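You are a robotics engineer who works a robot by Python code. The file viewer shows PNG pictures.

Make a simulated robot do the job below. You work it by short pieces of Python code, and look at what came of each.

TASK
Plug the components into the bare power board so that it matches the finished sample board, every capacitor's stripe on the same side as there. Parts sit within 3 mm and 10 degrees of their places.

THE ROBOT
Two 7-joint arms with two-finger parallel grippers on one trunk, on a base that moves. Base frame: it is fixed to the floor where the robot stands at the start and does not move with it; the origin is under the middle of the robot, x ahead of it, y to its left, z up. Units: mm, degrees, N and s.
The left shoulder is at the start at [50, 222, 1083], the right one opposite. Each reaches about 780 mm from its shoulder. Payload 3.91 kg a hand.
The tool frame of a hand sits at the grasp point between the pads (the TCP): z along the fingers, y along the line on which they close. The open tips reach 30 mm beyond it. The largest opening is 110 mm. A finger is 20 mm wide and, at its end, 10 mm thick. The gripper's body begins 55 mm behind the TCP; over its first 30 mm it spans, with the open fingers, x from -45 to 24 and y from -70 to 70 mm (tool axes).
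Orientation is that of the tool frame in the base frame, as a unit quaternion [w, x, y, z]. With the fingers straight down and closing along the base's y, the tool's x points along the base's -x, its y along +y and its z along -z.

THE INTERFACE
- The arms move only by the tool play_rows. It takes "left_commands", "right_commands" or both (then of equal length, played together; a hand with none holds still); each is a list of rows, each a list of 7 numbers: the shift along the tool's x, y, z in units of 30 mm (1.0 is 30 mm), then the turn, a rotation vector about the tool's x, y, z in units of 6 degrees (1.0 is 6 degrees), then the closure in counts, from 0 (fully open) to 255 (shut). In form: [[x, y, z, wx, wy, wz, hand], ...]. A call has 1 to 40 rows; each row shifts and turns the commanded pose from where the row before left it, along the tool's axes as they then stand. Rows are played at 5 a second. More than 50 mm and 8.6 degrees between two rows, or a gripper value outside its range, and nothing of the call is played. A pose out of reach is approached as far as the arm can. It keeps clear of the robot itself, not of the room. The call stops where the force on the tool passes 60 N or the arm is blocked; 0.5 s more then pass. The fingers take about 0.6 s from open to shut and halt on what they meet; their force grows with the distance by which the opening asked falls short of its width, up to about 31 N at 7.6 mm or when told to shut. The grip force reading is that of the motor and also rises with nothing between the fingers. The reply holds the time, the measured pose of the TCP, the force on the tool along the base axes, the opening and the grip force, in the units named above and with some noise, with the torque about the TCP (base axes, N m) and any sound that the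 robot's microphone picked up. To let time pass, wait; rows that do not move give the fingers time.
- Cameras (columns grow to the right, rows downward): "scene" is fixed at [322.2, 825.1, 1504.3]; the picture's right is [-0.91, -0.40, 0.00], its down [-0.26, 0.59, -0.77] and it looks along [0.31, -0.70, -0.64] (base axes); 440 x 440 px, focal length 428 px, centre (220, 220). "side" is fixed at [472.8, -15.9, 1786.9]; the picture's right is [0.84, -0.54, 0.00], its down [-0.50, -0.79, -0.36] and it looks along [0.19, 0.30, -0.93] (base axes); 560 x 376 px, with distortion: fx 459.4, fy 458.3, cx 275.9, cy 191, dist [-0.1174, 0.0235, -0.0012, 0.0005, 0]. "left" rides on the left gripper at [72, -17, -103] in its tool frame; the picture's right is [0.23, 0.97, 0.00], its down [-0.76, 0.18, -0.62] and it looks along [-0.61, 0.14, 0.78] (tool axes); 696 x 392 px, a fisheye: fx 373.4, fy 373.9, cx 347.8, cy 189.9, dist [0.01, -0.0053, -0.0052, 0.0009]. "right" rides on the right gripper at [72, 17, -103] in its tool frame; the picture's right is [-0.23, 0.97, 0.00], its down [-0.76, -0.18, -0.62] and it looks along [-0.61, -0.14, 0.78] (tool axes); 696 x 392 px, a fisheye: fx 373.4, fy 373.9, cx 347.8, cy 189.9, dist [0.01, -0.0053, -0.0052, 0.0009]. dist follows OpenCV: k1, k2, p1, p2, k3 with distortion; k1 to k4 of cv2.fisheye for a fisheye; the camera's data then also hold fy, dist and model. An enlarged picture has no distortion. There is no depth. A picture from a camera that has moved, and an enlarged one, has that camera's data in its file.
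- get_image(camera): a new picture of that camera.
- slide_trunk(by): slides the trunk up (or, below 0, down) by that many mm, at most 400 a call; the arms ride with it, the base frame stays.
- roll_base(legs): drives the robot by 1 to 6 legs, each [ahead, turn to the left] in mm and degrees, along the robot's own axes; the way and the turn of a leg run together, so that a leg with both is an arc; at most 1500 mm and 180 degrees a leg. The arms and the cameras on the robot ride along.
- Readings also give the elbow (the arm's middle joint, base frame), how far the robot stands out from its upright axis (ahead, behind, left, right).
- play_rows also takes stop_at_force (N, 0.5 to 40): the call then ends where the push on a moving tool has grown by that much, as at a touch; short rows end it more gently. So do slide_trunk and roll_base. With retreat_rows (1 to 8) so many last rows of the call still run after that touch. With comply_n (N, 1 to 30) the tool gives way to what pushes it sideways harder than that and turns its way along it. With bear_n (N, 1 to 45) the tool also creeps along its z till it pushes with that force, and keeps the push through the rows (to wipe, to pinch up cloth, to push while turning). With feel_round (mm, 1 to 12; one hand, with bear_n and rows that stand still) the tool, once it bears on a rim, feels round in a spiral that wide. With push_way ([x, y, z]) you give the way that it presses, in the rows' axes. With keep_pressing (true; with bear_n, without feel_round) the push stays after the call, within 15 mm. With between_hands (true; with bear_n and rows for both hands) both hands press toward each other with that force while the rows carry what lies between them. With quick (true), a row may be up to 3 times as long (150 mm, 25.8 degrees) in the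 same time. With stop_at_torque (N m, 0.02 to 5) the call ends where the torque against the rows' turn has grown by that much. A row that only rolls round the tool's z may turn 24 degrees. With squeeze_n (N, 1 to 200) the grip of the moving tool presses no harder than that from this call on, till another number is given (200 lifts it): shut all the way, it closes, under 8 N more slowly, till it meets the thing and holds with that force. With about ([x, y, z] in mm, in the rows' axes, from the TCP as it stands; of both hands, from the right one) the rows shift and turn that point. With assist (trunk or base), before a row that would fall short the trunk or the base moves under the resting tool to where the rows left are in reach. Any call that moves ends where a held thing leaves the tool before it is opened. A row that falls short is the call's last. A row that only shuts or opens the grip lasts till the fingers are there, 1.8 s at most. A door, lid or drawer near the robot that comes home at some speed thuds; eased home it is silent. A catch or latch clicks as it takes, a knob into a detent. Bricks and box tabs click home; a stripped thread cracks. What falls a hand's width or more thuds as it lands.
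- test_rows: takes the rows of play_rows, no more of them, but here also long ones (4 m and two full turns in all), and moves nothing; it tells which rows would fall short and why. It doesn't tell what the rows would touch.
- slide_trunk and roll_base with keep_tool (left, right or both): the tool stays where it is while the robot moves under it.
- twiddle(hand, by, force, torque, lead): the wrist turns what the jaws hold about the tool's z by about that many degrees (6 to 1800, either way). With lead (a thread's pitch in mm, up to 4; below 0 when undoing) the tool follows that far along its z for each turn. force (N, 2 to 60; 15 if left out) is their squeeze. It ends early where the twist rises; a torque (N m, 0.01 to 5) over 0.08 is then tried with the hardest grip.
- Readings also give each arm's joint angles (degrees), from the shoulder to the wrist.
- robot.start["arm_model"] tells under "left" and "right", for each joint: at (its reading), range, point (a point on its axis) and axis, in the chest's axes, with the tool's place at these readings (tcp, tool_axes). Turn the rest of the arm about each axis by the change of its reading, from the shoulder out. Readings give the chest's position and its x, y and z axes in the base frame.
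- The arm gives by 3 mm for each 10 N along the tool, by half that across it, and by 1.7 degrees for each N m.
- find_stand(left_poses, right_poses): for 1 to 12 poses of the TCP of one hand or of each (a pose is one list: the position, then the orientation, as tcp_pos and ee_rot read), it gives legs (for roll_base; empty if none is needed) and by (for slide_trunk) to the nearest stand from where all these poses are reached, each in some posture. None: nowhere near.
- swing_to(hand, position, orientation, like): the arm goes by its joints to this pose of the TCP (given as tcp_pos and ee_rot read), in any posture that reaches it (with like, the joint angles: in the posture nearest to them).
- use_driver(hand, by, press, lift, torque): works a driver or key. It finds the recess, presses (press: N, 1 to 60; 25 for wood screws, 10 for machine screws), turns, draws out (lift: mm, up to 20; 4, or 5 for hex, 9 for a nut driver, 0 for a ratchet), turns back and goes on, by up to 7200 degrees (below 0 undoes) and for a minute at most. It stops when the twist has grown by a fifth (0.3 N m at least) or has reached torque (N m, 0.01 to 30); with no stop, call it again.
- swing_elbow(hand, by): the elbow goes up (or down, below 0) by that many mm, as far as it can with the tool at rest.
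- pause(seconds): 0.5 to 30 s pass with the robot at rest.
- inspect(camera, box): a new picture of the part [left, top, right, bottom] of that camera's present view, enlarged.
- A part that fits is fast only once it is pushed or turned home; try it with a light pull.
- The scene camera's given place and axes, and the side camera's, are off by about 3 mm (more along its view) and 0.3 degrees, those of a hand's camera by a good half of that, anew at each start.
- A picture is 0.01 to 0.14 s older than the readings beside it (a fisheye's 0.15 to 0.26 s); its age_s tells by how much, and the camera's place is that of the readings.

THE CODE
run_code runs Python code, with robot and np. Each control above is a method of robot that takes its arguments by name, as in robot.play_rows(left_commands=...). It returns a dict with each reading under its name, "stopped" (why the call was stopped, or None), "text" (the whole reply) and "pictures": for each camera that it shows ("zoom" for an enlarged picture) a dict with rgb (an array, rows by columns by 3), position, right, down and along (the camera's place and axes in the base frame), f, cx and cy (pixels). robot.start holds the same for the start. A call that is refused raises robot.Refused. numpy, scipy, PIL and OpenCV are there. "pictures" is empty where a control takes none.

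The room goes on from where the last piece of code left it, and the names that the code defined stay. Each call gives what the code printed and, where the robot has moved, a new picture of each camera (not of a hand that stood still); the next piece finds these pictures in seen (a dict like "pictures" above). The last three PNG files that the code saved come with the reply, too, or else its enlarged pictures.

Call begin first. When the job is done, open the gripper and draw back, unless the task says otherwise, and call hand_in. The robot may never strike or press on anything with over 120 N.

Request:
begin()

```text
The code runs in /workdir/runs/start0.
t: 0.0
left_tcp_pos: [416.0, 326.4, 1087.6]
left_ee_rot: [0.0, -0.001, 1.0, 0.0]
left_wrist_force: [-0.2, 0.3, -0.4]
left_ft_torque: [0.02, -0.02, 0.01]
left_width: 110.2
left_grip_force: 0.0
left_joint angles: [-26.7, 129.4, 39.3, 94.5, 124.9, -92.5, 27.6]
left_elbow: [153.7, 444.7, 1254.9]
right_tcp_pos: [403.6, 4.1, 1048.3]
right_ee_rot: [0.0, 0.0, 1.0, 0.001]
right_wrist_force: [0.2, 0.4, 0.0]
right_ft_torque: [-0.03, 0.01, 0.02]
right_width: 110.0
right_grip_force: 0.1
right_joint angles: [98.6, 10.5, -70.7, 88.5, -81.6, 110.8, -99.0]
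right_elbow: [342.8, -258.4, 1134.3]
trunk travel left (down, up): [-325.0, 157.0]
robot x, y, heading: [4.8, -1.0, 0.2]
stands out: [461.0, 293.0, 517.0, 321.0]
chest position: [-0.1, -0.3, 1081.7]
chest axes: [[1.0, 0.0, 0.0], [0.0, 1.0, 0.0], [0.0, 0.0, 1.0]]
at 0 s; pictures: scene, right, left, side
```

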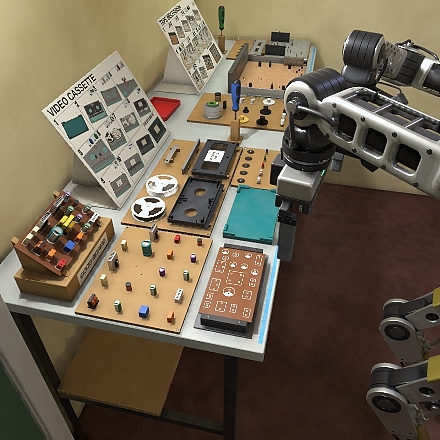

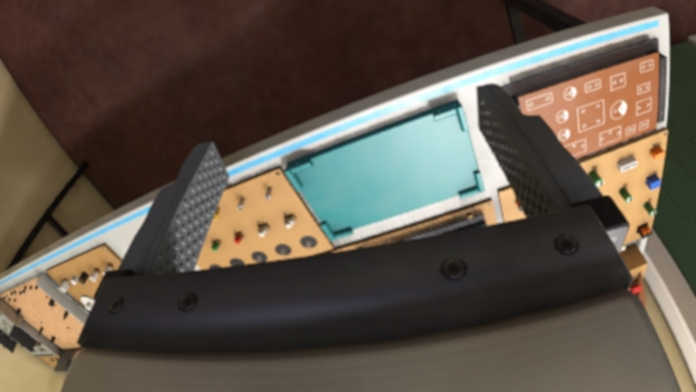

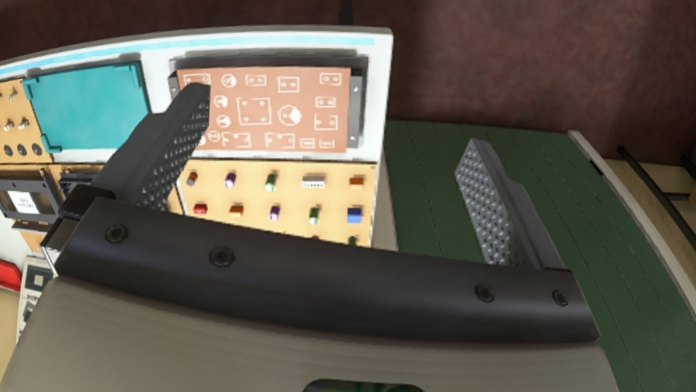

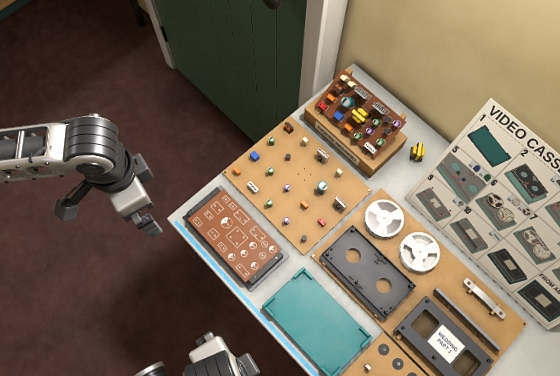

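```python
print(robot.start.keys())
print(robot.start['arm_model'])
from PIL import Image
def save(p,name):
    Image.fromarray(p['rgb']).save(name)
r=robot.inspect(camera='side',box=[295,60,435,185]); save(r['pictures']['zoom'],'a.png')
print(r['text']); print({k:v for k,v in r['pictures']['zoom'].items() if k!='rgb'}, r['pictures']['zoom']['rgb'].shape)
r=robot.inspect(camera='side',box=[215,110,375,260]); save(r['pictures']['zoom'],'b.png')
r=robot.inspect(camera='side',box=[175,180,295,295]); save(r['pictures']['zoom'],'c.png')
```

```text
dict_keys(['stopped', 'text', 't', 'left_tcp_pos', 'left_ee_rot', 'left_wrist_force', 'left_ft_torque', 'left_width', 'left_grip_force', 'left_joint angles', 'left_elbow', 'right_tcp_pos', 'right_ee_rot', 'right_wrist_force', 'right_ft_torque', 'right_width', 'right_grip_force', 'right_joint angles', 'right_elbow', 'trunk travel left (down, up)', 'robot x, y, heading', 'stands out', 'chest position', 'chest axes', 'pictures', 'arm_model'])
{'left': {'at': [-26.73, 129.41, 39.32, 94.5, 124.91, -92.49, 27.59], 'range': [[-66.0, 170.0], [-23.0, 147.0], [-147.0, 147.0], [2.0, 144.0], [-164.0, 164.0], [-115.0, 115.0], [-172.0, 172.0]], 'point': [[50.0, 157.8, 0.0], [50.0, 222.2, 0.0], [75.5, 291.2, 50.6], [153.2, 444.1, 170.5], [242.0, 416.4, 186.1], [415.5, 326.0, 194.8], [415.5, 326.0, 139.8]], 'axis': [[0.0, -1.0, 0.0], [0.8932, 0.0, -0.4497], [-0.2855, -0.7727, -0.567], [0.2971, 0.4911, -0.8189], [-0.8859, 0.4616, -0.0445], [-0.4621, -0.8868, -0.0007], [-0.0013, -0.0001, 1.0]], 'slides': [False, False, False, False, False, False, False], 'tcp': [415.7, 326.0, 4.8], 'tool_axes': [[-1.0, -0.0013, -0.0013], [-0.0013, 1.0, 0.0001], [0.0013, 0.0001, -1.0]]}, 'right': {'at': [98.55, 10.47, -70.71, 88.5, -81.57, 110.81, -98.99], 'range':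 [[-66.0, 170.0], [-23.0, 147.0], [-147.0, 147.0], [2.0, 144.0], [-164.0, 164.0], [-115.0, 115.0], [-172.0, 172.0]], 'point': [[50.0, -157.8, 0.0], [50.0, -222.2, 0.0], [136.8, -238.5, 13.1], [341.8, -257.8, 50.6], [374.6, -176.8, 86.1], [403.2, 3.9, 155.8], [403.2, 4.0, 100.8]], 'axis': [[0.0, -1.0, 0.0], [0.1487, 0.0, -0.9889], [0.9724, -0.1818, 0.1462], [-0.1997, -0.3249, 0.9244], [0.146, 0.923, 0.356], [-0.9877, 0.1562, 0.0001], [0.0001, 0.0008, -1.0]], 'slides': [False, False, False, False, False, False, False], 'tcp': [403.2, 4.1, -34.2], 'tool_axes': [[-1.0, -0.0001, -0.0001], [-0.0001, 1.0, 0.0008], [0.0001, 0.0008, -1.0]]}}
2.93 times; it has an f, cx and cy of its own
{'position': array([ 472.8,  -15.9, 1786.9]), 'right': array([ 0.8448, -0.5351,  0.    ]), 'down': array([-0.5001, -0.7896, -0.3556]), 'along': array([ 0.1903,  0.3004, -0.9346]), 'f': 1344.6, 'cx': 13.7, 'cy': 392.9, 'age_s': 0.065} (375, 560, 3)
at 0 s; pictures: a.png, b.png, c.png
```

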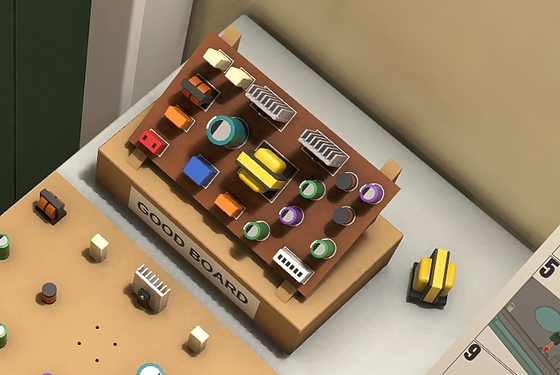

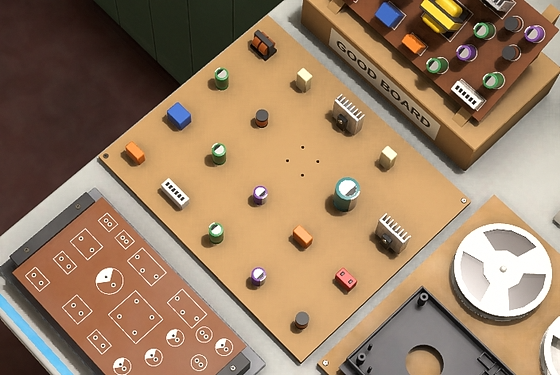

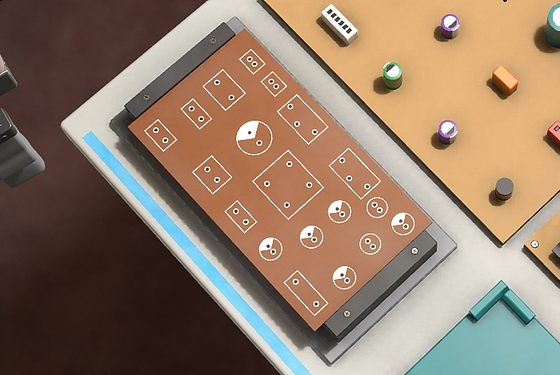

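```python
Z={}
def zoom(cam,box,name,scale=1):
    r=robot.inspect(camera=cam,box=box); p=r['pictures']['zoom']; Z[name]=p
    im=Image.fromarray(p['rgb'])
    if scale!=1: im=im.resize((int(im.width*scale),int(im.height*scale)),Image.LANCZOS)
    im.save(name+'.png'); print(name,r['text'],p['rgb'].shape)
    return p
zoom('side',[312,68,412,158],'s1',2)
zoom('scene',[5,185,115,305],'s2',2)
zoom('scene',[70,215,290,350],'s3',2)
```

```text
s1 4.06 times; it has an f, cx and cy of its own (375, 560, 3)
s2 3.67 times; it has an f, cx and cy of its own (440, 440, 3)
s3 2.00 times; it has an f, cx and cy of its own (440, 440, 3)
at 0 s; pictures: s1.png, s2.png, s3.png
```

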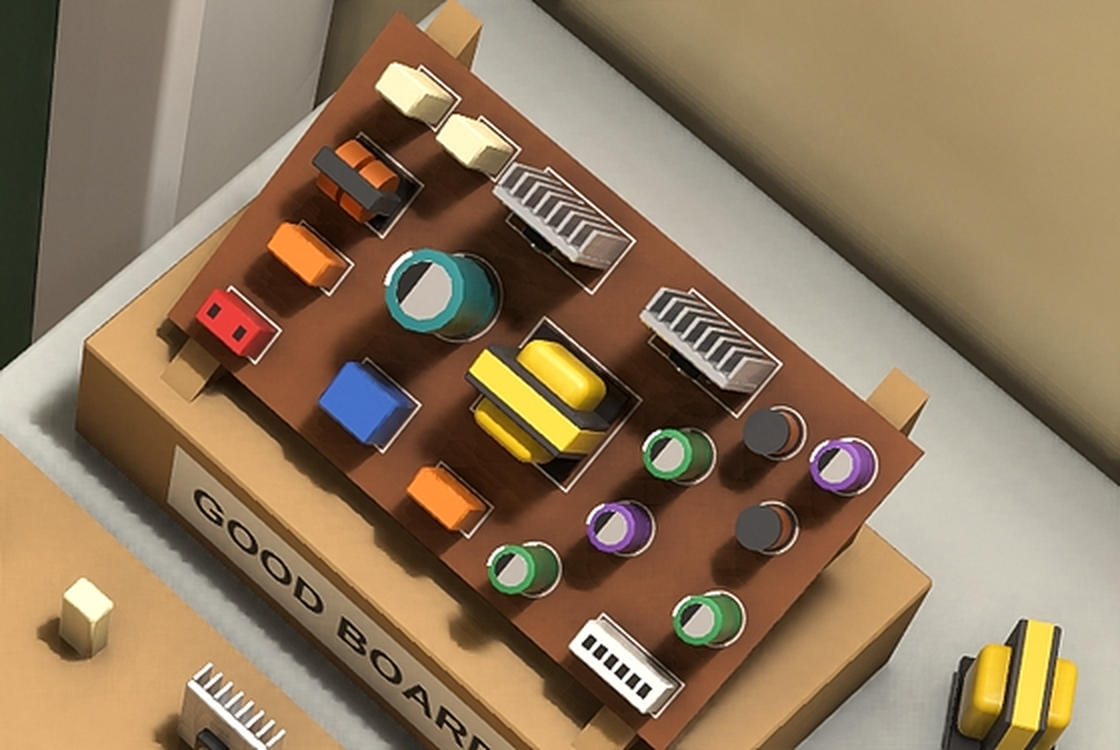

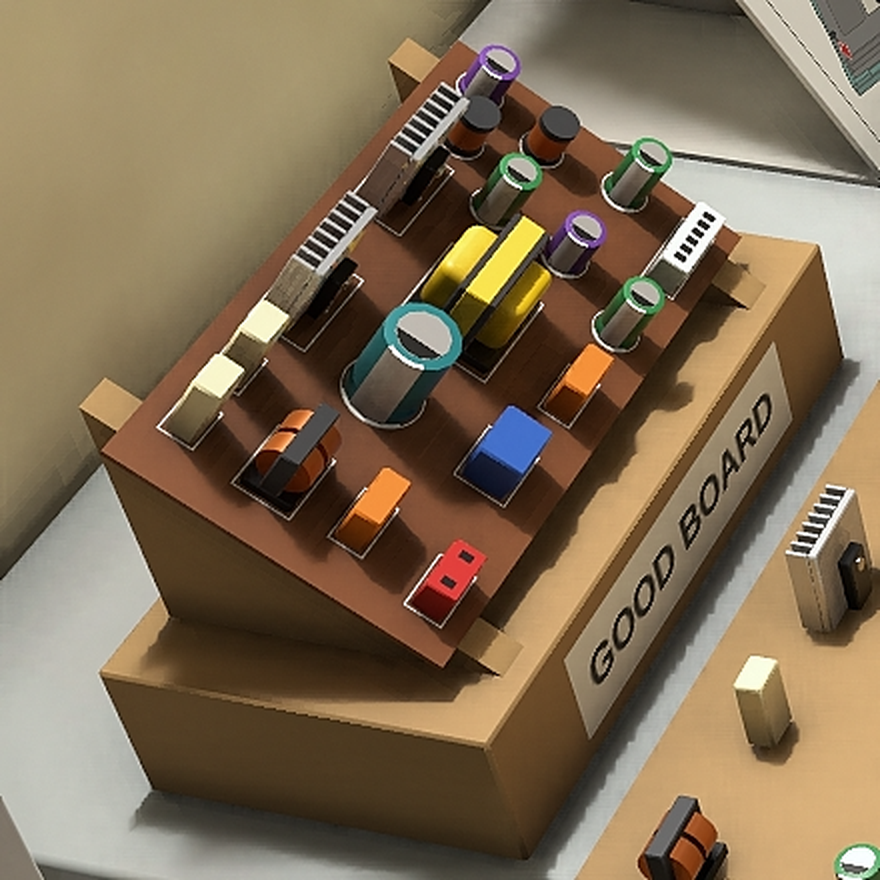

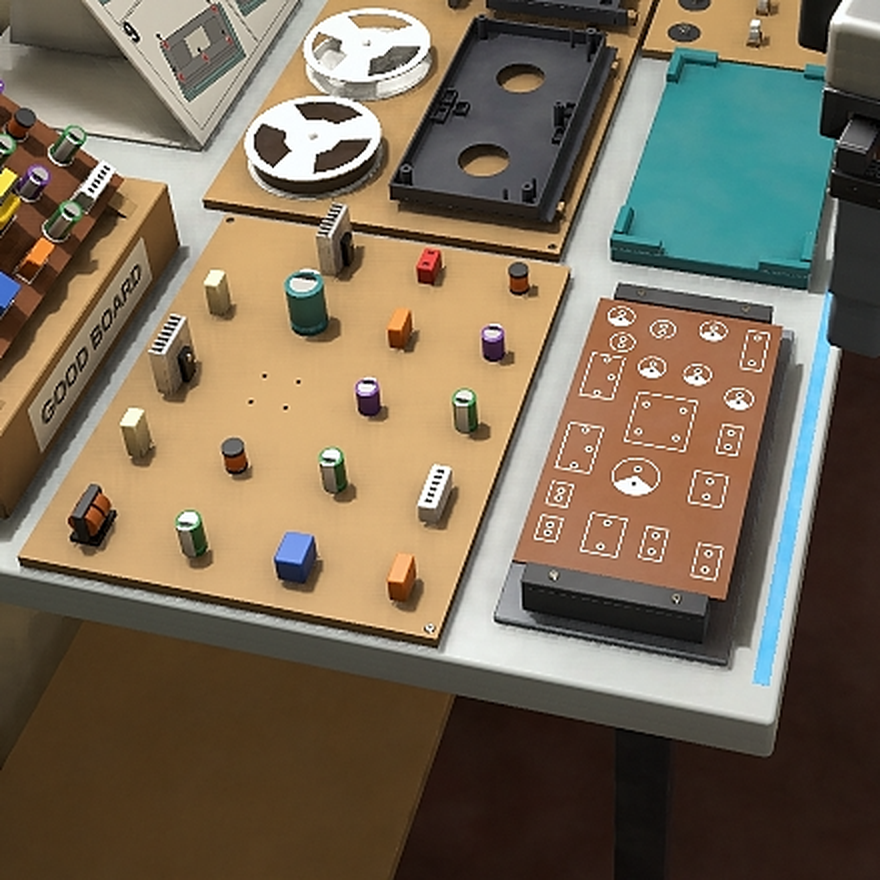

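```python
import time, cv2
zoom('side',[180,185,290,290],'b_side',2.5)
zoom('scene',[190,238,280,342],'b_scene',2.3)
zoom('left',[160,40,400,175],'b_left',1.6)
```

```text
b_side 3.53 times; it has an f, cx and cy of its own (375, 560, 3)
b_scene 4.23 times; it has an f, cx and cy of its own (440, 440, 3)
b_left 2.54 times; it has an f, cx and cy of its own (696, 696, 3)
at 0 s; pictures: b_side.png, b_scene.png, b_left.png
```

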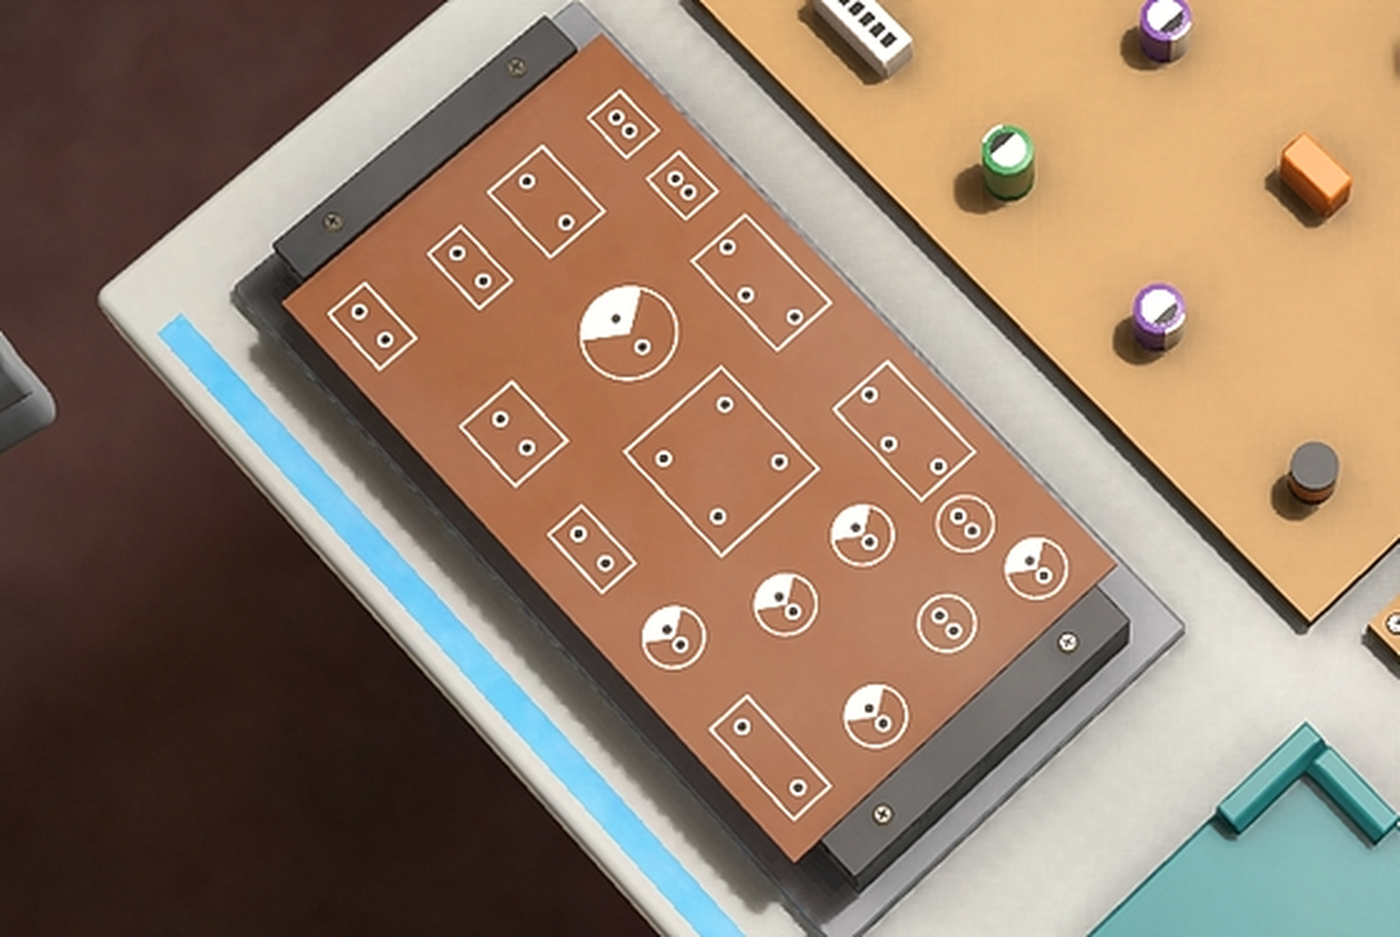

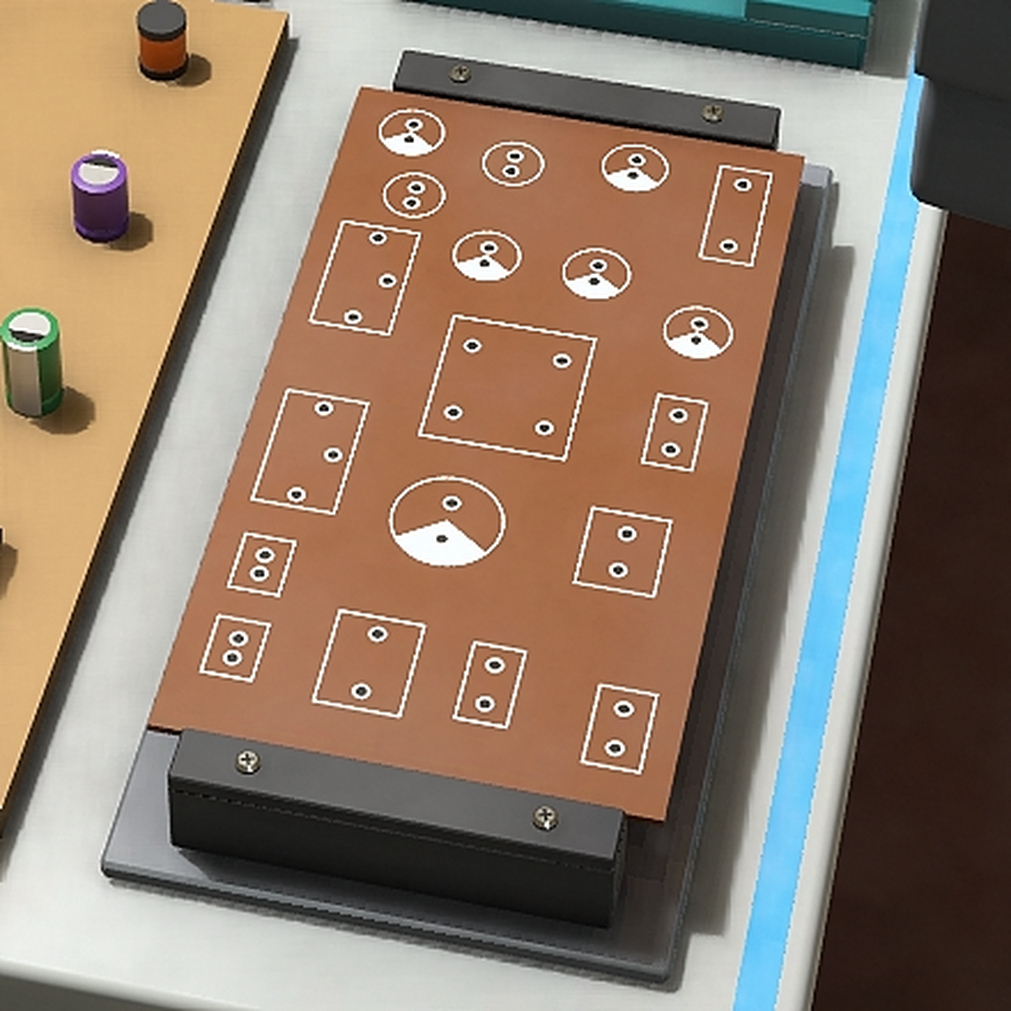

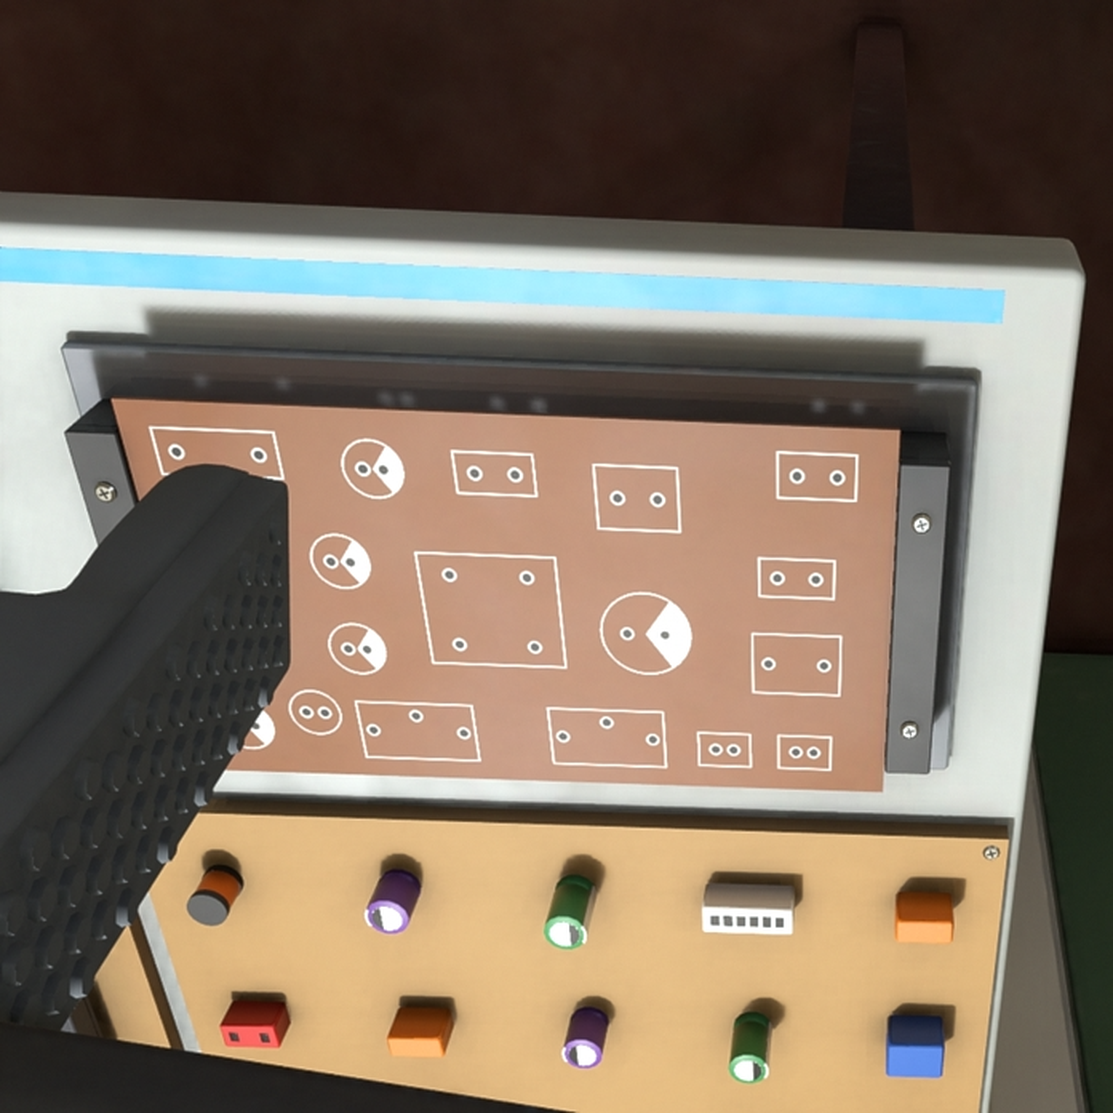

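```python
from scipy.spatial.transform import Rotation as Rot
from scipy.optimize import least_squares
np.set_printoptions(precision=2,suppress=True,linewidth=160)
def ray(p,u,v):
    d=np.array(p['along'])+np.array(p['right'])*(u-p['cx'])/p['f']+np.array(p['down'])*(v-p['cy'])/p['f']
    return np.array(p['position'],float), d/np.linalg.norm(d)
def proj(p,X):
    X=np.asarray(X,float)-np.array(p['position'])
    z=X@np.array(p['along'])
    return np.stack([p['cx']+p['f']*(X@np.array(p['right']))/z, p['cy']+p['f']*(X@np.array(p['down']))/z],-1)
def tri(obs):
    A=np.zeros((3,3));b=np.zeros(3); R=[]
    for p,u,v in obs:
        o,d=ray(p,u,v); M=np.eye(3)-np.outer(d,d); A+=M; b+=M@o; R.append((o,M))
    X=np.linalg.solve(A,b)
    return X,[round(float(np.linalg.norm(M@(X-o))),2) for o,M in R]
def onz(p,u,v,z):
    o,d=ray(p,u,v); return o+d*(z-o[2])/d[2]
def S(name,u,v,s): return (Z[name],(u+.5)/s-.5,(v+.5)/s-.5)
pts={'red+':((359,311),(615,748),(837,478)),'cream1+':((616,117),(232,658),(814,753)),'T1':((725,404),(453,412),(535,647)),'T2':((718,516),(562,361),(449,575)),'white-':((798,788),(743,185),(177,452))}
for k,(a,b,c) in pts.items():
    print(k,*tri([S('b_side',*a,2.5),S('b_scene',*b,2.3),S('b_left',*c,1.6)]), tri([S('b_side',*a,2.5),S('b_scene',*b,2.3)])[0])
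for n in ['b_side','b_scene','b_left']: print({k:v for k,v in Z[n].items() if k!='rgb'})
print({k:v for k,v in robot.start['pictures']['left'].items() if k!='rgb'})
zoom('side',[215,112,310,207],'c1',2.5)
zoom('side',[270,165,375,260],'c2',2.5)
zoom('side',[385,125,445,180],'c3',1.6)
```

```text
red+ [484.99 330.22 827.07] [1.86, 0.24, 1.79] [484.7  329.16 825.99]
cream1+ [564.38 340.52 826.63] [1.76, 0.68, 1.5] [564.41 339.55 825.78]
T1 [549.2  261.33 826.72] [1.79, 0.81, 2.05] [549.13 259.98 826.3 ]
T2 [533.38 237.95 826.67] [1.78, 0.75, 2.16] [533.18 236.56 826.27]
white- [515.82 170.92 826.32] [1.92, 1.2, 2.77] [515.39 169.29 826.42]
{'position': array([ 472.8,  -15.9, 1786.9]), 'right': array([ 0.84, -0.54,  0.  ]), 'down': array([-0.5 , -0.79, -0.36]), 'along': array([ 0.19,  0.3 , -0.93]), 'f': 1619.7, 'cx': 425.9, 'cy': 21.1, 'age_s': 0.065}
{'position': array([ 322.2,  825.1, 1504.3]), 'right': array([-0.91, -0.4 ,  0.  ]), 'down': array([-0.26,  0.59, -0.77]), 'along': array([ 0.31, -0.7 , -0.64]), 'f': 1809.4, 'cx': 156.5, 'cy': -76.2, 'age_s': 0.116}
{'position': array([ 342.8,  310.6, 1190.9]), 'right': array([-0.23,  0.97,  0.  ]), 'down': array([0.76, 0.18, 0.62]), 'along': array([ 0.61,  0.14, -0.78]), 'f': 949.9, 'cx': 554.6, 'cy': 588.1, 'age_s': 0.224}
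{'position': array([ 342.8,  310.6, 1190.9]), 'right': array([-0.23,  0.97,  0.  ]), 'down': array([0.76, 0.18, 0.62]), 'along': array([ 0.61,  0.14, -0.78]), 'f': 373.4, 'cx': 347.8, 'cy': 189.9, 'fy': 373.9, 'dist': array([ 0.01, -0.01, -0.01,  0.  ]), 'model': 'fisheye', 'age_s': 0.224}
c1 3.92 times; it has an f, cx and cy of its own (375, 560, 3)
c2 3.91 times; it has an f, cx and cy of its own (375, 560, 3)
c3 6.68 times; it has an f, cx and cy of its own (375, 560, 3)
at 0 s; pictures: c1.png, c2.png, c3.png
```

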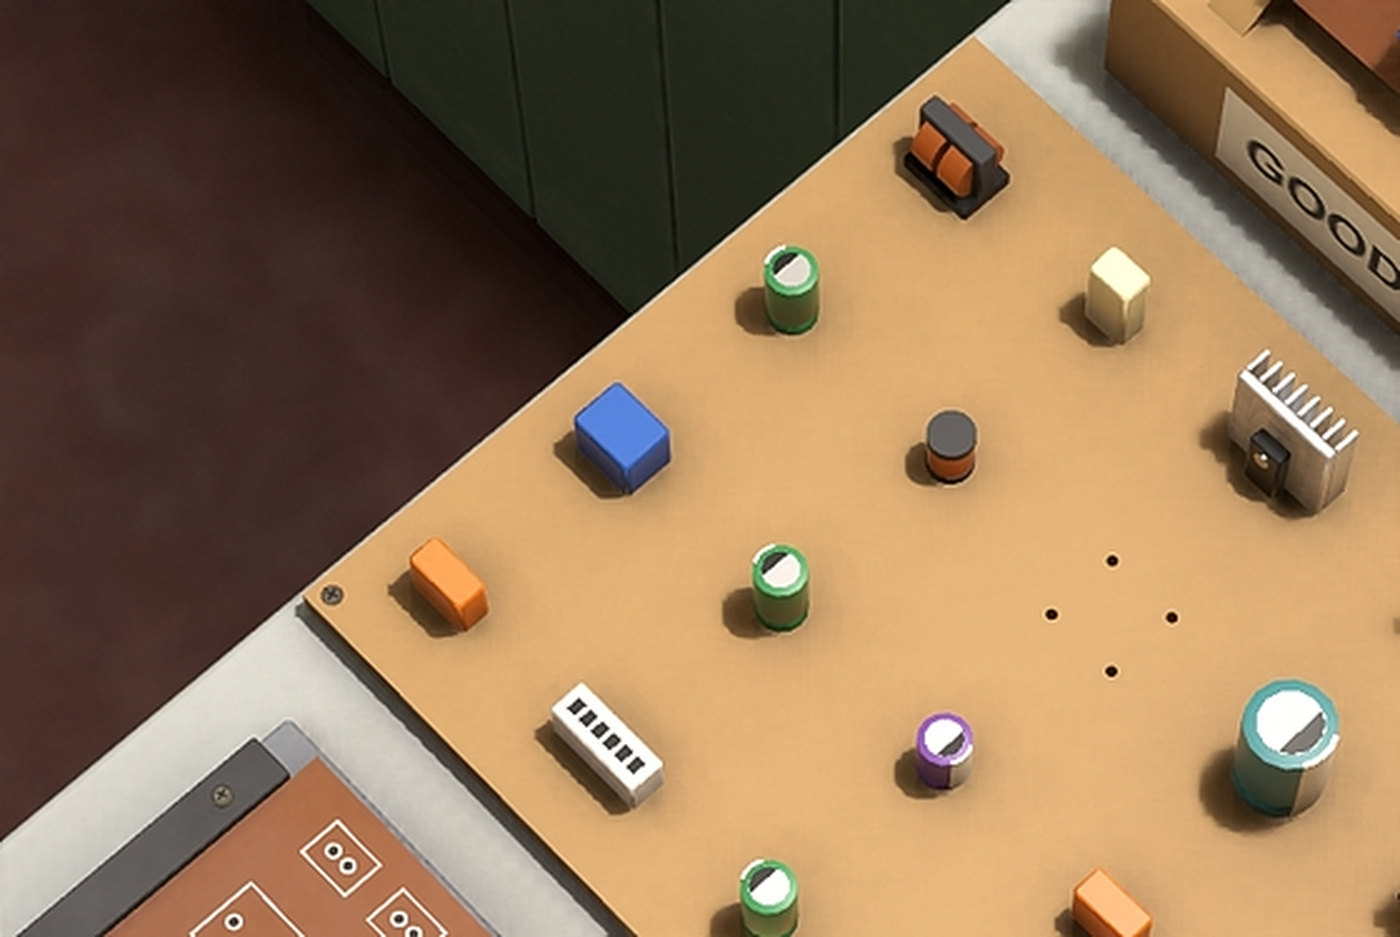

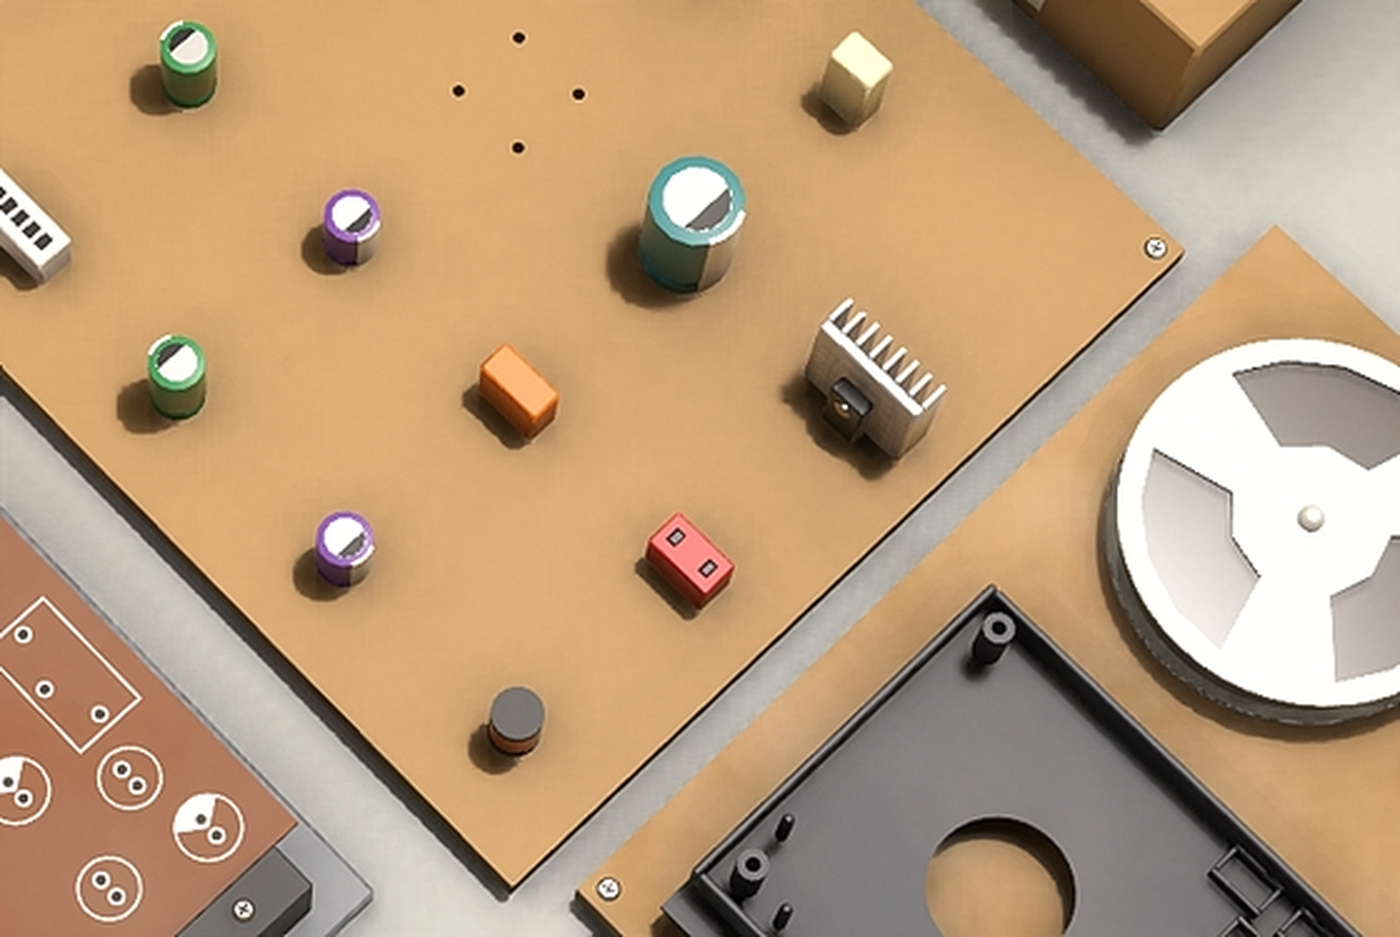

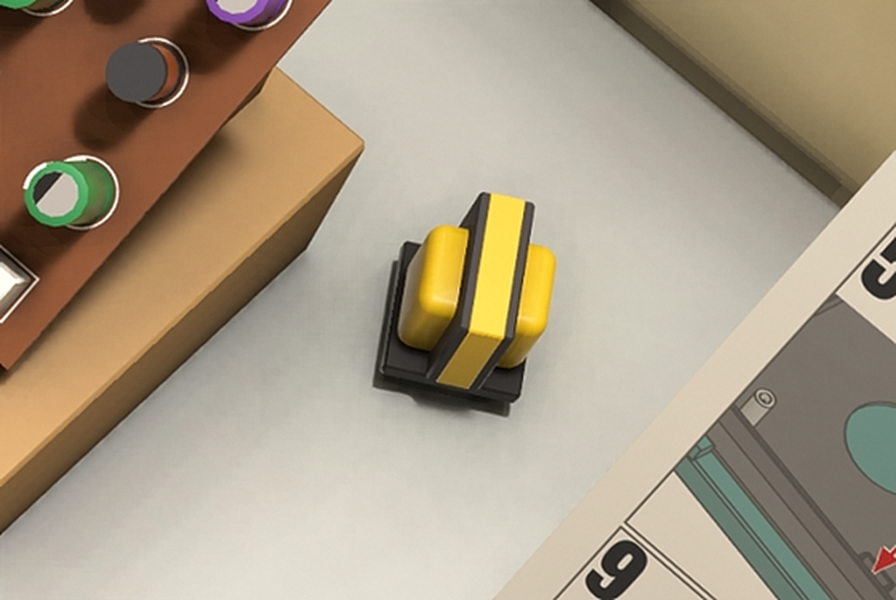

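```python
def refine_dark(p,u,v,r=2.6,it=5):
    g=cv2.cvtColor(p['rgb'],cv2.COLOR_RGB2GRAY).astype(np.float32)
    k=8
    # template: dark disc in bright ring
    best=None
    ang=np.linspace(0,2*np.pi,24,endpoint=False)
    from scipy.ndimage import map_coordinates as mc
    from scipy.optimize import minimize
    def cost(x):
        inner=np.mean([mc(g,[x[1]+rr*np.sin(ang),x[0]+rr*np.cos(ang)],order=1).mean() for rr in (0.2*r,0.4*r)])
        outer=mc(g,[x[1]+r*np.sin(ang),x[0]+r*np.cos(ang)],order=1).mean()
        return inner-outer
    res=minimize(cost,[u,v],method='Nelder-Mead',options=dict(initial_simplex=[[u,v],[u+.5,v],[u,v+.5]],xatol=.01))
    return res.x
holes_px={'red':[(359,311),(385,340)],'orA':[(457,253),(483,281)],'choke':[(527,181),(566,222)],'crA':[(616,117),(629,131)],'crB':[(675,178),(688,192)],
'hsA':[(728,247),(746,295),(795,317)],'hsB':[(870,395),(889,444),(938,466)],'teal':[(616,318),(642,347)],'blue':[(500,419),(527,448)],'orB':[(578,534),(605,563)],
'T':[(725,404),(664,458),(780,462),(718,516)],'g1':[(667,629),(681,645)],'p1':[(779,596),(793,611)],'g2':[(856,527),(870,542)],'i1':[(958,516),(972,531)],'p2':[(1030,560),(1043,576)],
'i2':[(940,616),(954,631)],'g3':[(869,708),(883,723)],'white':[(742,726),(798,788)]}
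HW={}
for k,L in holes_px.items():
    HW[k]=[]
    for (u,v) in L:
        p,uu,vv=S('b_side',u,v,2.5); x=refine_dark(p,uu,vv,r=2.9)
        HW[k].append(onz(p,x[0],x[1],826.3))
    HW[k]=np.array(HW[k])
cs=[onz(*S('b_side',u,v,2.5),826.3) for u,v in [(283,301),(603,35),(1117,566),(795,862)]]
cs=np.array(cs); print(cs, np.linalg.norm(cs-np.roll(cs,1,0),axis=1))
e=(cs[0]-cs[3]+cs[1]-cs[2]); th=np.arctan2(-e[0],e[1]); print('angle',np.degrees(th))
e=(cs[1]-cs[0]+cs[2]-cs[3]); print(np.degrees(np.arctan2(e[1],e[0])))
C0=cs.mean(0); RB=Rot.from_euler('z',th).as_matrix()
for k in HW:
    b=(HW[k]-C0)@RB
    print(k,b[:,:2].mean(0),'|',(b[:,:2]-b[:,:2].mean(0)).ravel())
zoom('scene',[75,222,215,338],'c_scene',3)
```

```text
[[469.26 341.23 826.3 ]
 [571.74 360.04 826.3 ]
 [607.88 174.   826.3 ]
 [505.29 154.6  826.3 ]] [190.07 104.19 189.51 104.4 ]
angle 10.959395712749135
10.554083359259671
red [-40.12  75.46] | [ 0.    5.01 -0.   -5.01]
orA [-12.59  70.42] | [ 0.01  5.   -0.01 -5.  ]
choke [12.42 70.45] | [-0.03  7.52  0.03 -7.52]
crA [39.94 72.88] | [-0.02  2.55  0.02 -2.55]
crB [39.94 50.4 ] | [ 0.03  2.48 -0.03 -2.48]
hsA [35.8  17.88] | [  1.65  12.51  -3.33   0.06   1.68 -12.57]
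hsB [ 35.87 -34.58] | [  1.62  12.49  -3.33   0.01   1.71 -12.5 ]
teal [ 4.92 30.41] | [ 0.02  5.01 -0.02 -5.01]
blue [-32.58  30.47] | [ 0.03  5.   -0.03 -5.  ]
orB [-37.53  -4.57] | [-0.    5.04  0.   -5.04]
T [-0.01 -9.56] | [  9.98   9.97  -9.99  10.03   9.95 -10.02  -9.94  -9.98]
g1 [-37.54 -34.51] | [ 0.01  2.53 -0.01 -2.53]
p1 [-12.44 -47.05] | [-0.06  2.5   0.06 -2.5 ]
g2 [ 12.56 -47.05] | [-0.    2.52  0.   -2.52]
i1 [ 32.62 -62.08] | [-0.01  2.49  0.01 -2.49]
p2 [ 37.62 -82.1 ] | [ 0.02  2.49 -0.02 -2.49]
i2 [ 12.56 -77.06] | [ 0.02  2.55 -0.02 -2.55]
g3 [-14.94 -82.05] | [-0.   2.5  0.  -2.5]
white [-39.99 -72.08] | [  0.01  10.    -0.01 -10.  ]
c_scene 3.14 times; it has an f, cx and cy of its own (440, 440, 3)
at 0 s; pictures: c_scene.png
```

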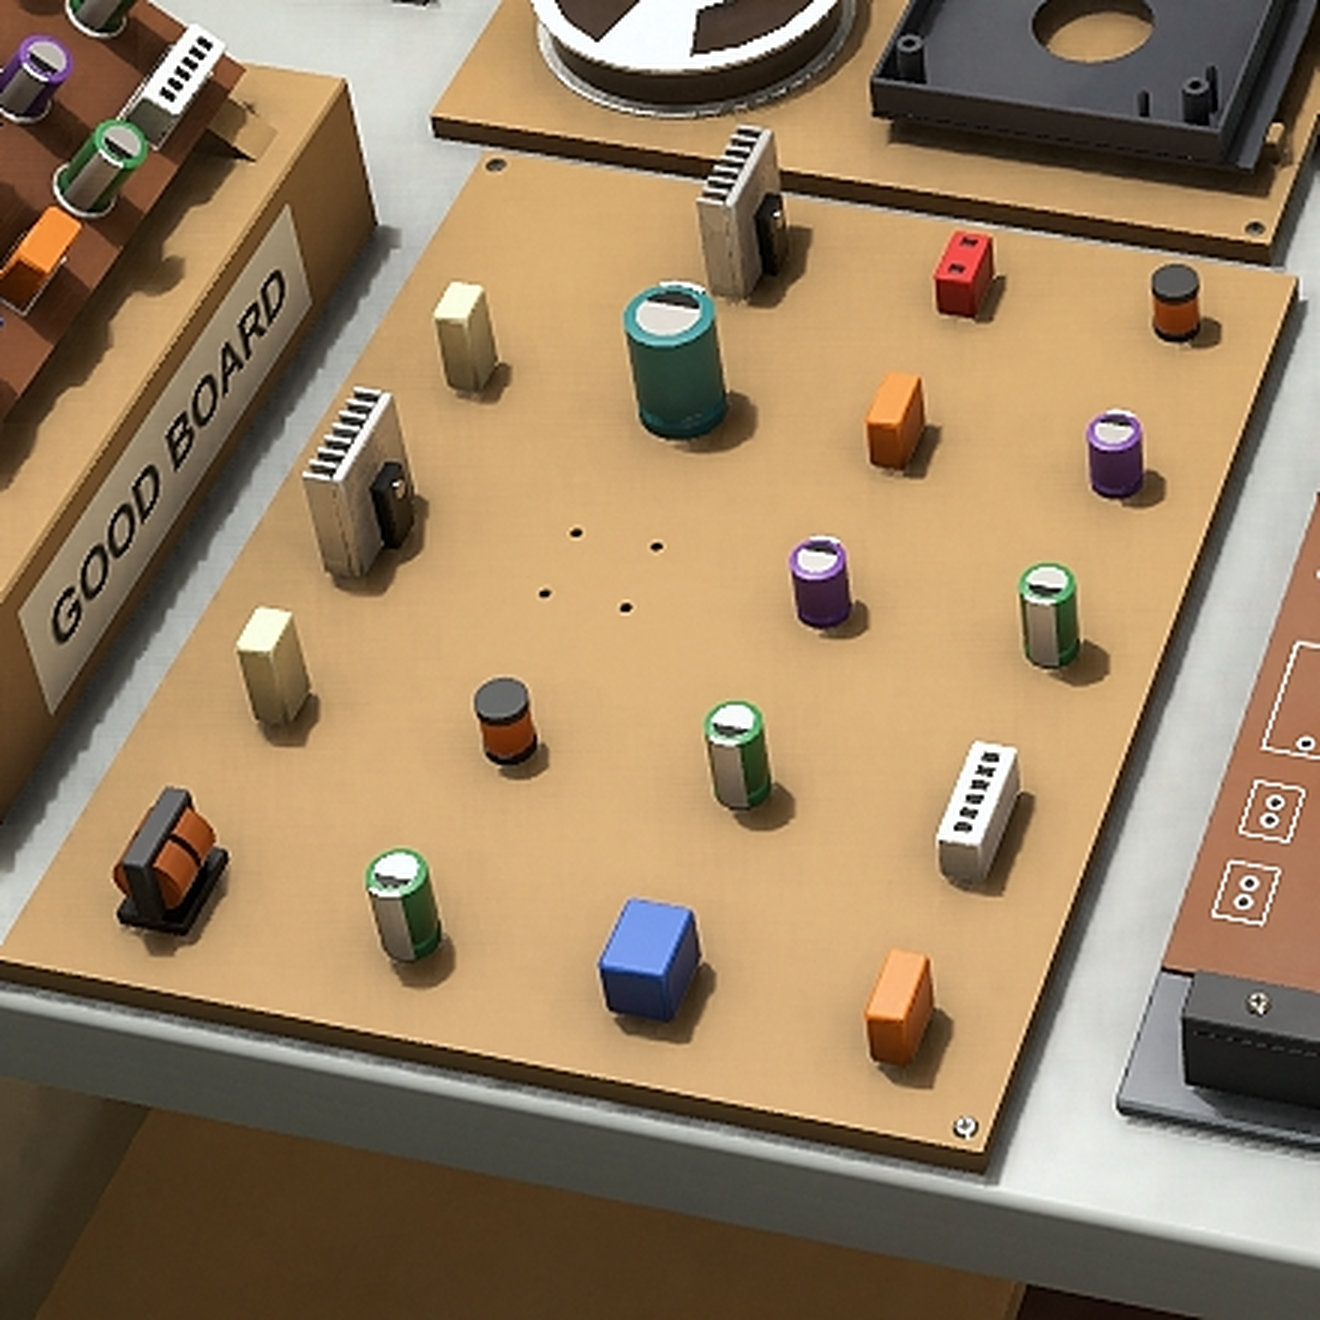

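```python
cp={'hole1':(('c1',1112,561),(545,593)),'hole2':(('c1',1052,614),(626,607)),'hole3':(('c1',1172,618),(576,532)),'hole4':(('c1',1111,671),(657,546)),
'screw':(('c1',331,595),(965,1127)),'screw2':(('c2',1156,247),(496,164)),
'orange1':(('c1',440,570),(897,981)),'white':(('c1',607,736),(977,791)),'green1':(('c2',177,360),(1047,580)),'purple1':(('c2',345,537),(1114,430)),'ind1':(('c2',517,713),(1175,281)),
'blue':(('c1',621,422),(648,938)),'green2':(('c1',780,570),(733,720)),'purple2':(('c2',352,214),(818,556)),'orange2':(('c2',517,377),(895,400)),'red':(('c2',691,552),(963,254)),
'green3':(('c1',791,270),(395,869)),'ind2':(('c1',951,434),(501,698)),'teal':(('c2',696,201),(670,314)),'hs2':(('c2',884,357),(735,165)),
'choke':(('c1',958,130),(157,826)),'cream1':(('c1',1119,274),(264,628)),'hs1':(('c1',1298,403),(346,435)),'cream2':(('c2',860,61),(460,301))}
CW={}
for k,((n,u,v),(a,b)) in cp.items():
    X,r=tri([S(n,u,v,2.5),S('c_scene',a,b,3)]); CW[k]=X
    print(k,X,r,((X-C0)@RB))
print('T',onz(*S('c3',498,265,1.6),835), onz(*S('c3',452,320,1.6),806))
```

```text
hole1 [758.75 310.86 808.05] [1.01, 1.01] [226.35  10.56 -18.25]
hole2 [739.16 307.02 808.09] [0.91, 0.91] [206.38  10.51 -18.21]
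hole3 [762.69 291.13 808.02] [1.09, 1.09] [226.46  -9.56 -18.28]
hole4 [742.8  287.43 808.22] [0.87, 0.87] [206.23  -9.42 -18.08]
screw [598.32 402.39 807.73] [1.2, 1.2] [ 86.24 130.92 -18.57]
screw2 [854.11 186.51 808.66] [0.6, 0.6] [ 296.32 -129.66  -17.64]
orange1 [620.96 386.9  825.38] [1.51, 1.51] [105.52 111.41  -0.92]
white [632.38 332.11 820.94] [0.94, 0.94] [106.32  55.44  -5.36]
green1 [642.71 278.16 830.79] [0.75, 0.75] [106.2    0.52   4.49]
purple1 [653.07 224.12 825.39] [0.7, 0.7] [106.1  -54.51  -0.91]
ind1 [663.34 169.99 824.11] [0.66, 0.66] [ 105.89 -109.61   -2.19]
blue [675.82 397.26 823.68] [0.67, 0.67] [161.35 111.14  -2.62]
green2 [686.31 342.7  830.25] [1.16, 1.16] [161.27  55.58   3.95]
purple2 [696.68 288.52 825.52] [0.95, 0.95] [161.16   0.42  -0.78]
orange2 [706.57 235.33 824.31] [0.47, 0.47] [160.75 -53.68  -1.99]
red [717.35 180.53 822.03] [0.75, 0.75] [ 160.92 -109.53   -4.27]
green3 [730.11 407.28 830.12] [1.49, 1.49] [216.56 110.66   3.82]
ind2 [740.42 353.25 823.58] [1.19, 1.19] [216.41  55.66  -2.72]
teal [760.92 244.93 840.  ] [0.99, 0.99] [215.94 -54.59  13.7 ]
hs2 [774.95 191.38 840.01] [0.72, 0.72] [ 219.53 -109.83   13.71]
choke [783.94 417.8  829.62] [1.19, 1.19] [271.4  110.76   3.32]
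cream1 [794.33 363.62 832.88] [1.41, 1.41] [271.3   55.59   6.58]
hs1 [808.3  310.59 839.74] [1.11, 1.11] [274.94   0.87  13.44]
cream2 [814.85 255.39 832.81] [1.06, 1.06] [270.87 -54.57   6.51]
T [1005.22  199.23  835.  ] [1004.39  200.66  806.  ]
at 0 s; pictures: none, as the robot has not moved
```

```python
zoom('side',[0,0,560,376],'side_full',2)
zoom('scene',[0,0,440,440],'scene_full',2.4)
def quat(R):
    q=Rot.from_matrix(R).as_quat(); return [q[3],q[0],q[1],q[2]]
def Rdown(yaw):  # yaw 0: closing along base y, tool x along -x
    return Rot.from_euler('z',yaw,degrees=True).as_matrix()@np.diag([-1.,1,-1])
for yaw in (11,101,-79,191):
    ps=[[815,255,850]+quat(Rdown(yaw)),[784,418,850]+quat(Rdown(yaw)),[485,325,850]+quat(Rdown(yaw)),[515,175,850]+quat(Rdown(yaw))]
    for h in ('left','right'):
        try:
            r=robot.find_stand(**{h+'_poses':ps}); print(yaw,h,r['text'])
        except Exception as ex: print(ex)
for yaw in (11,-40,50):
    for h in ('left','right'):
        r=robot.find_stand(**{h+'_poses':[[1005,200,850]+quat(Rdown(yaw))]}); print('T',yaw,h,r['text'])
```

```text
side_full 0.93 times; it has an f, cx and cy of its own (375, 560, 3)
scene_full 1.00 times; it has an f, cx and cy of its own (440, 440, 3)
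11 left legs: [[300.0, 0.0]]
by: 100.0
11 right legs: [[0.0, 55.0], [915.5, 0.0], [0.0, -55.0]]
by: 0.0
101 left legs: [[300.0, 0.0]]
by: 100.0
101 right legs: [[0.0, 55.0], [915.5, 0.0], [0.0, -55.0]]
by: 0.0
-79 left legs: [[300.0, 0.0]]
by: 100.0
-79 right legs: [[0.0, 55.0], [915.5, 0.0], [0.0, -55.0]]
by: 0.0
191 left legs: [[300.0, 0.0]]
by: 100.0
191 right legs: [[0.0, 55.0], [915.5, 0.0], [0.0, -55.0]]
by: 0.0
T 11 left legs: [[300.0, 0.0], [0.0, -60.0]]
by: 0.0
T 11 right legs: [[300.0, 0.0], [0.0, 90.0]]
by: 0.0
T -40 left legs: [[300.0, 0.0], [0.0, -60.0]]
by: 0.0
T -40 right legs: [[300.0, 0.0], [0.0, 90.0]]
by: 0.0
T 50 left legs: [[300.0, 0.0], [0.0, -60.0]]
by: 0.0
T 50 right legs: [[300.0, 0.0], [0.0, 90.0]]
by: 0.0
at 0 s; pictures: scene, side, side_full.png, scene_full.png
```

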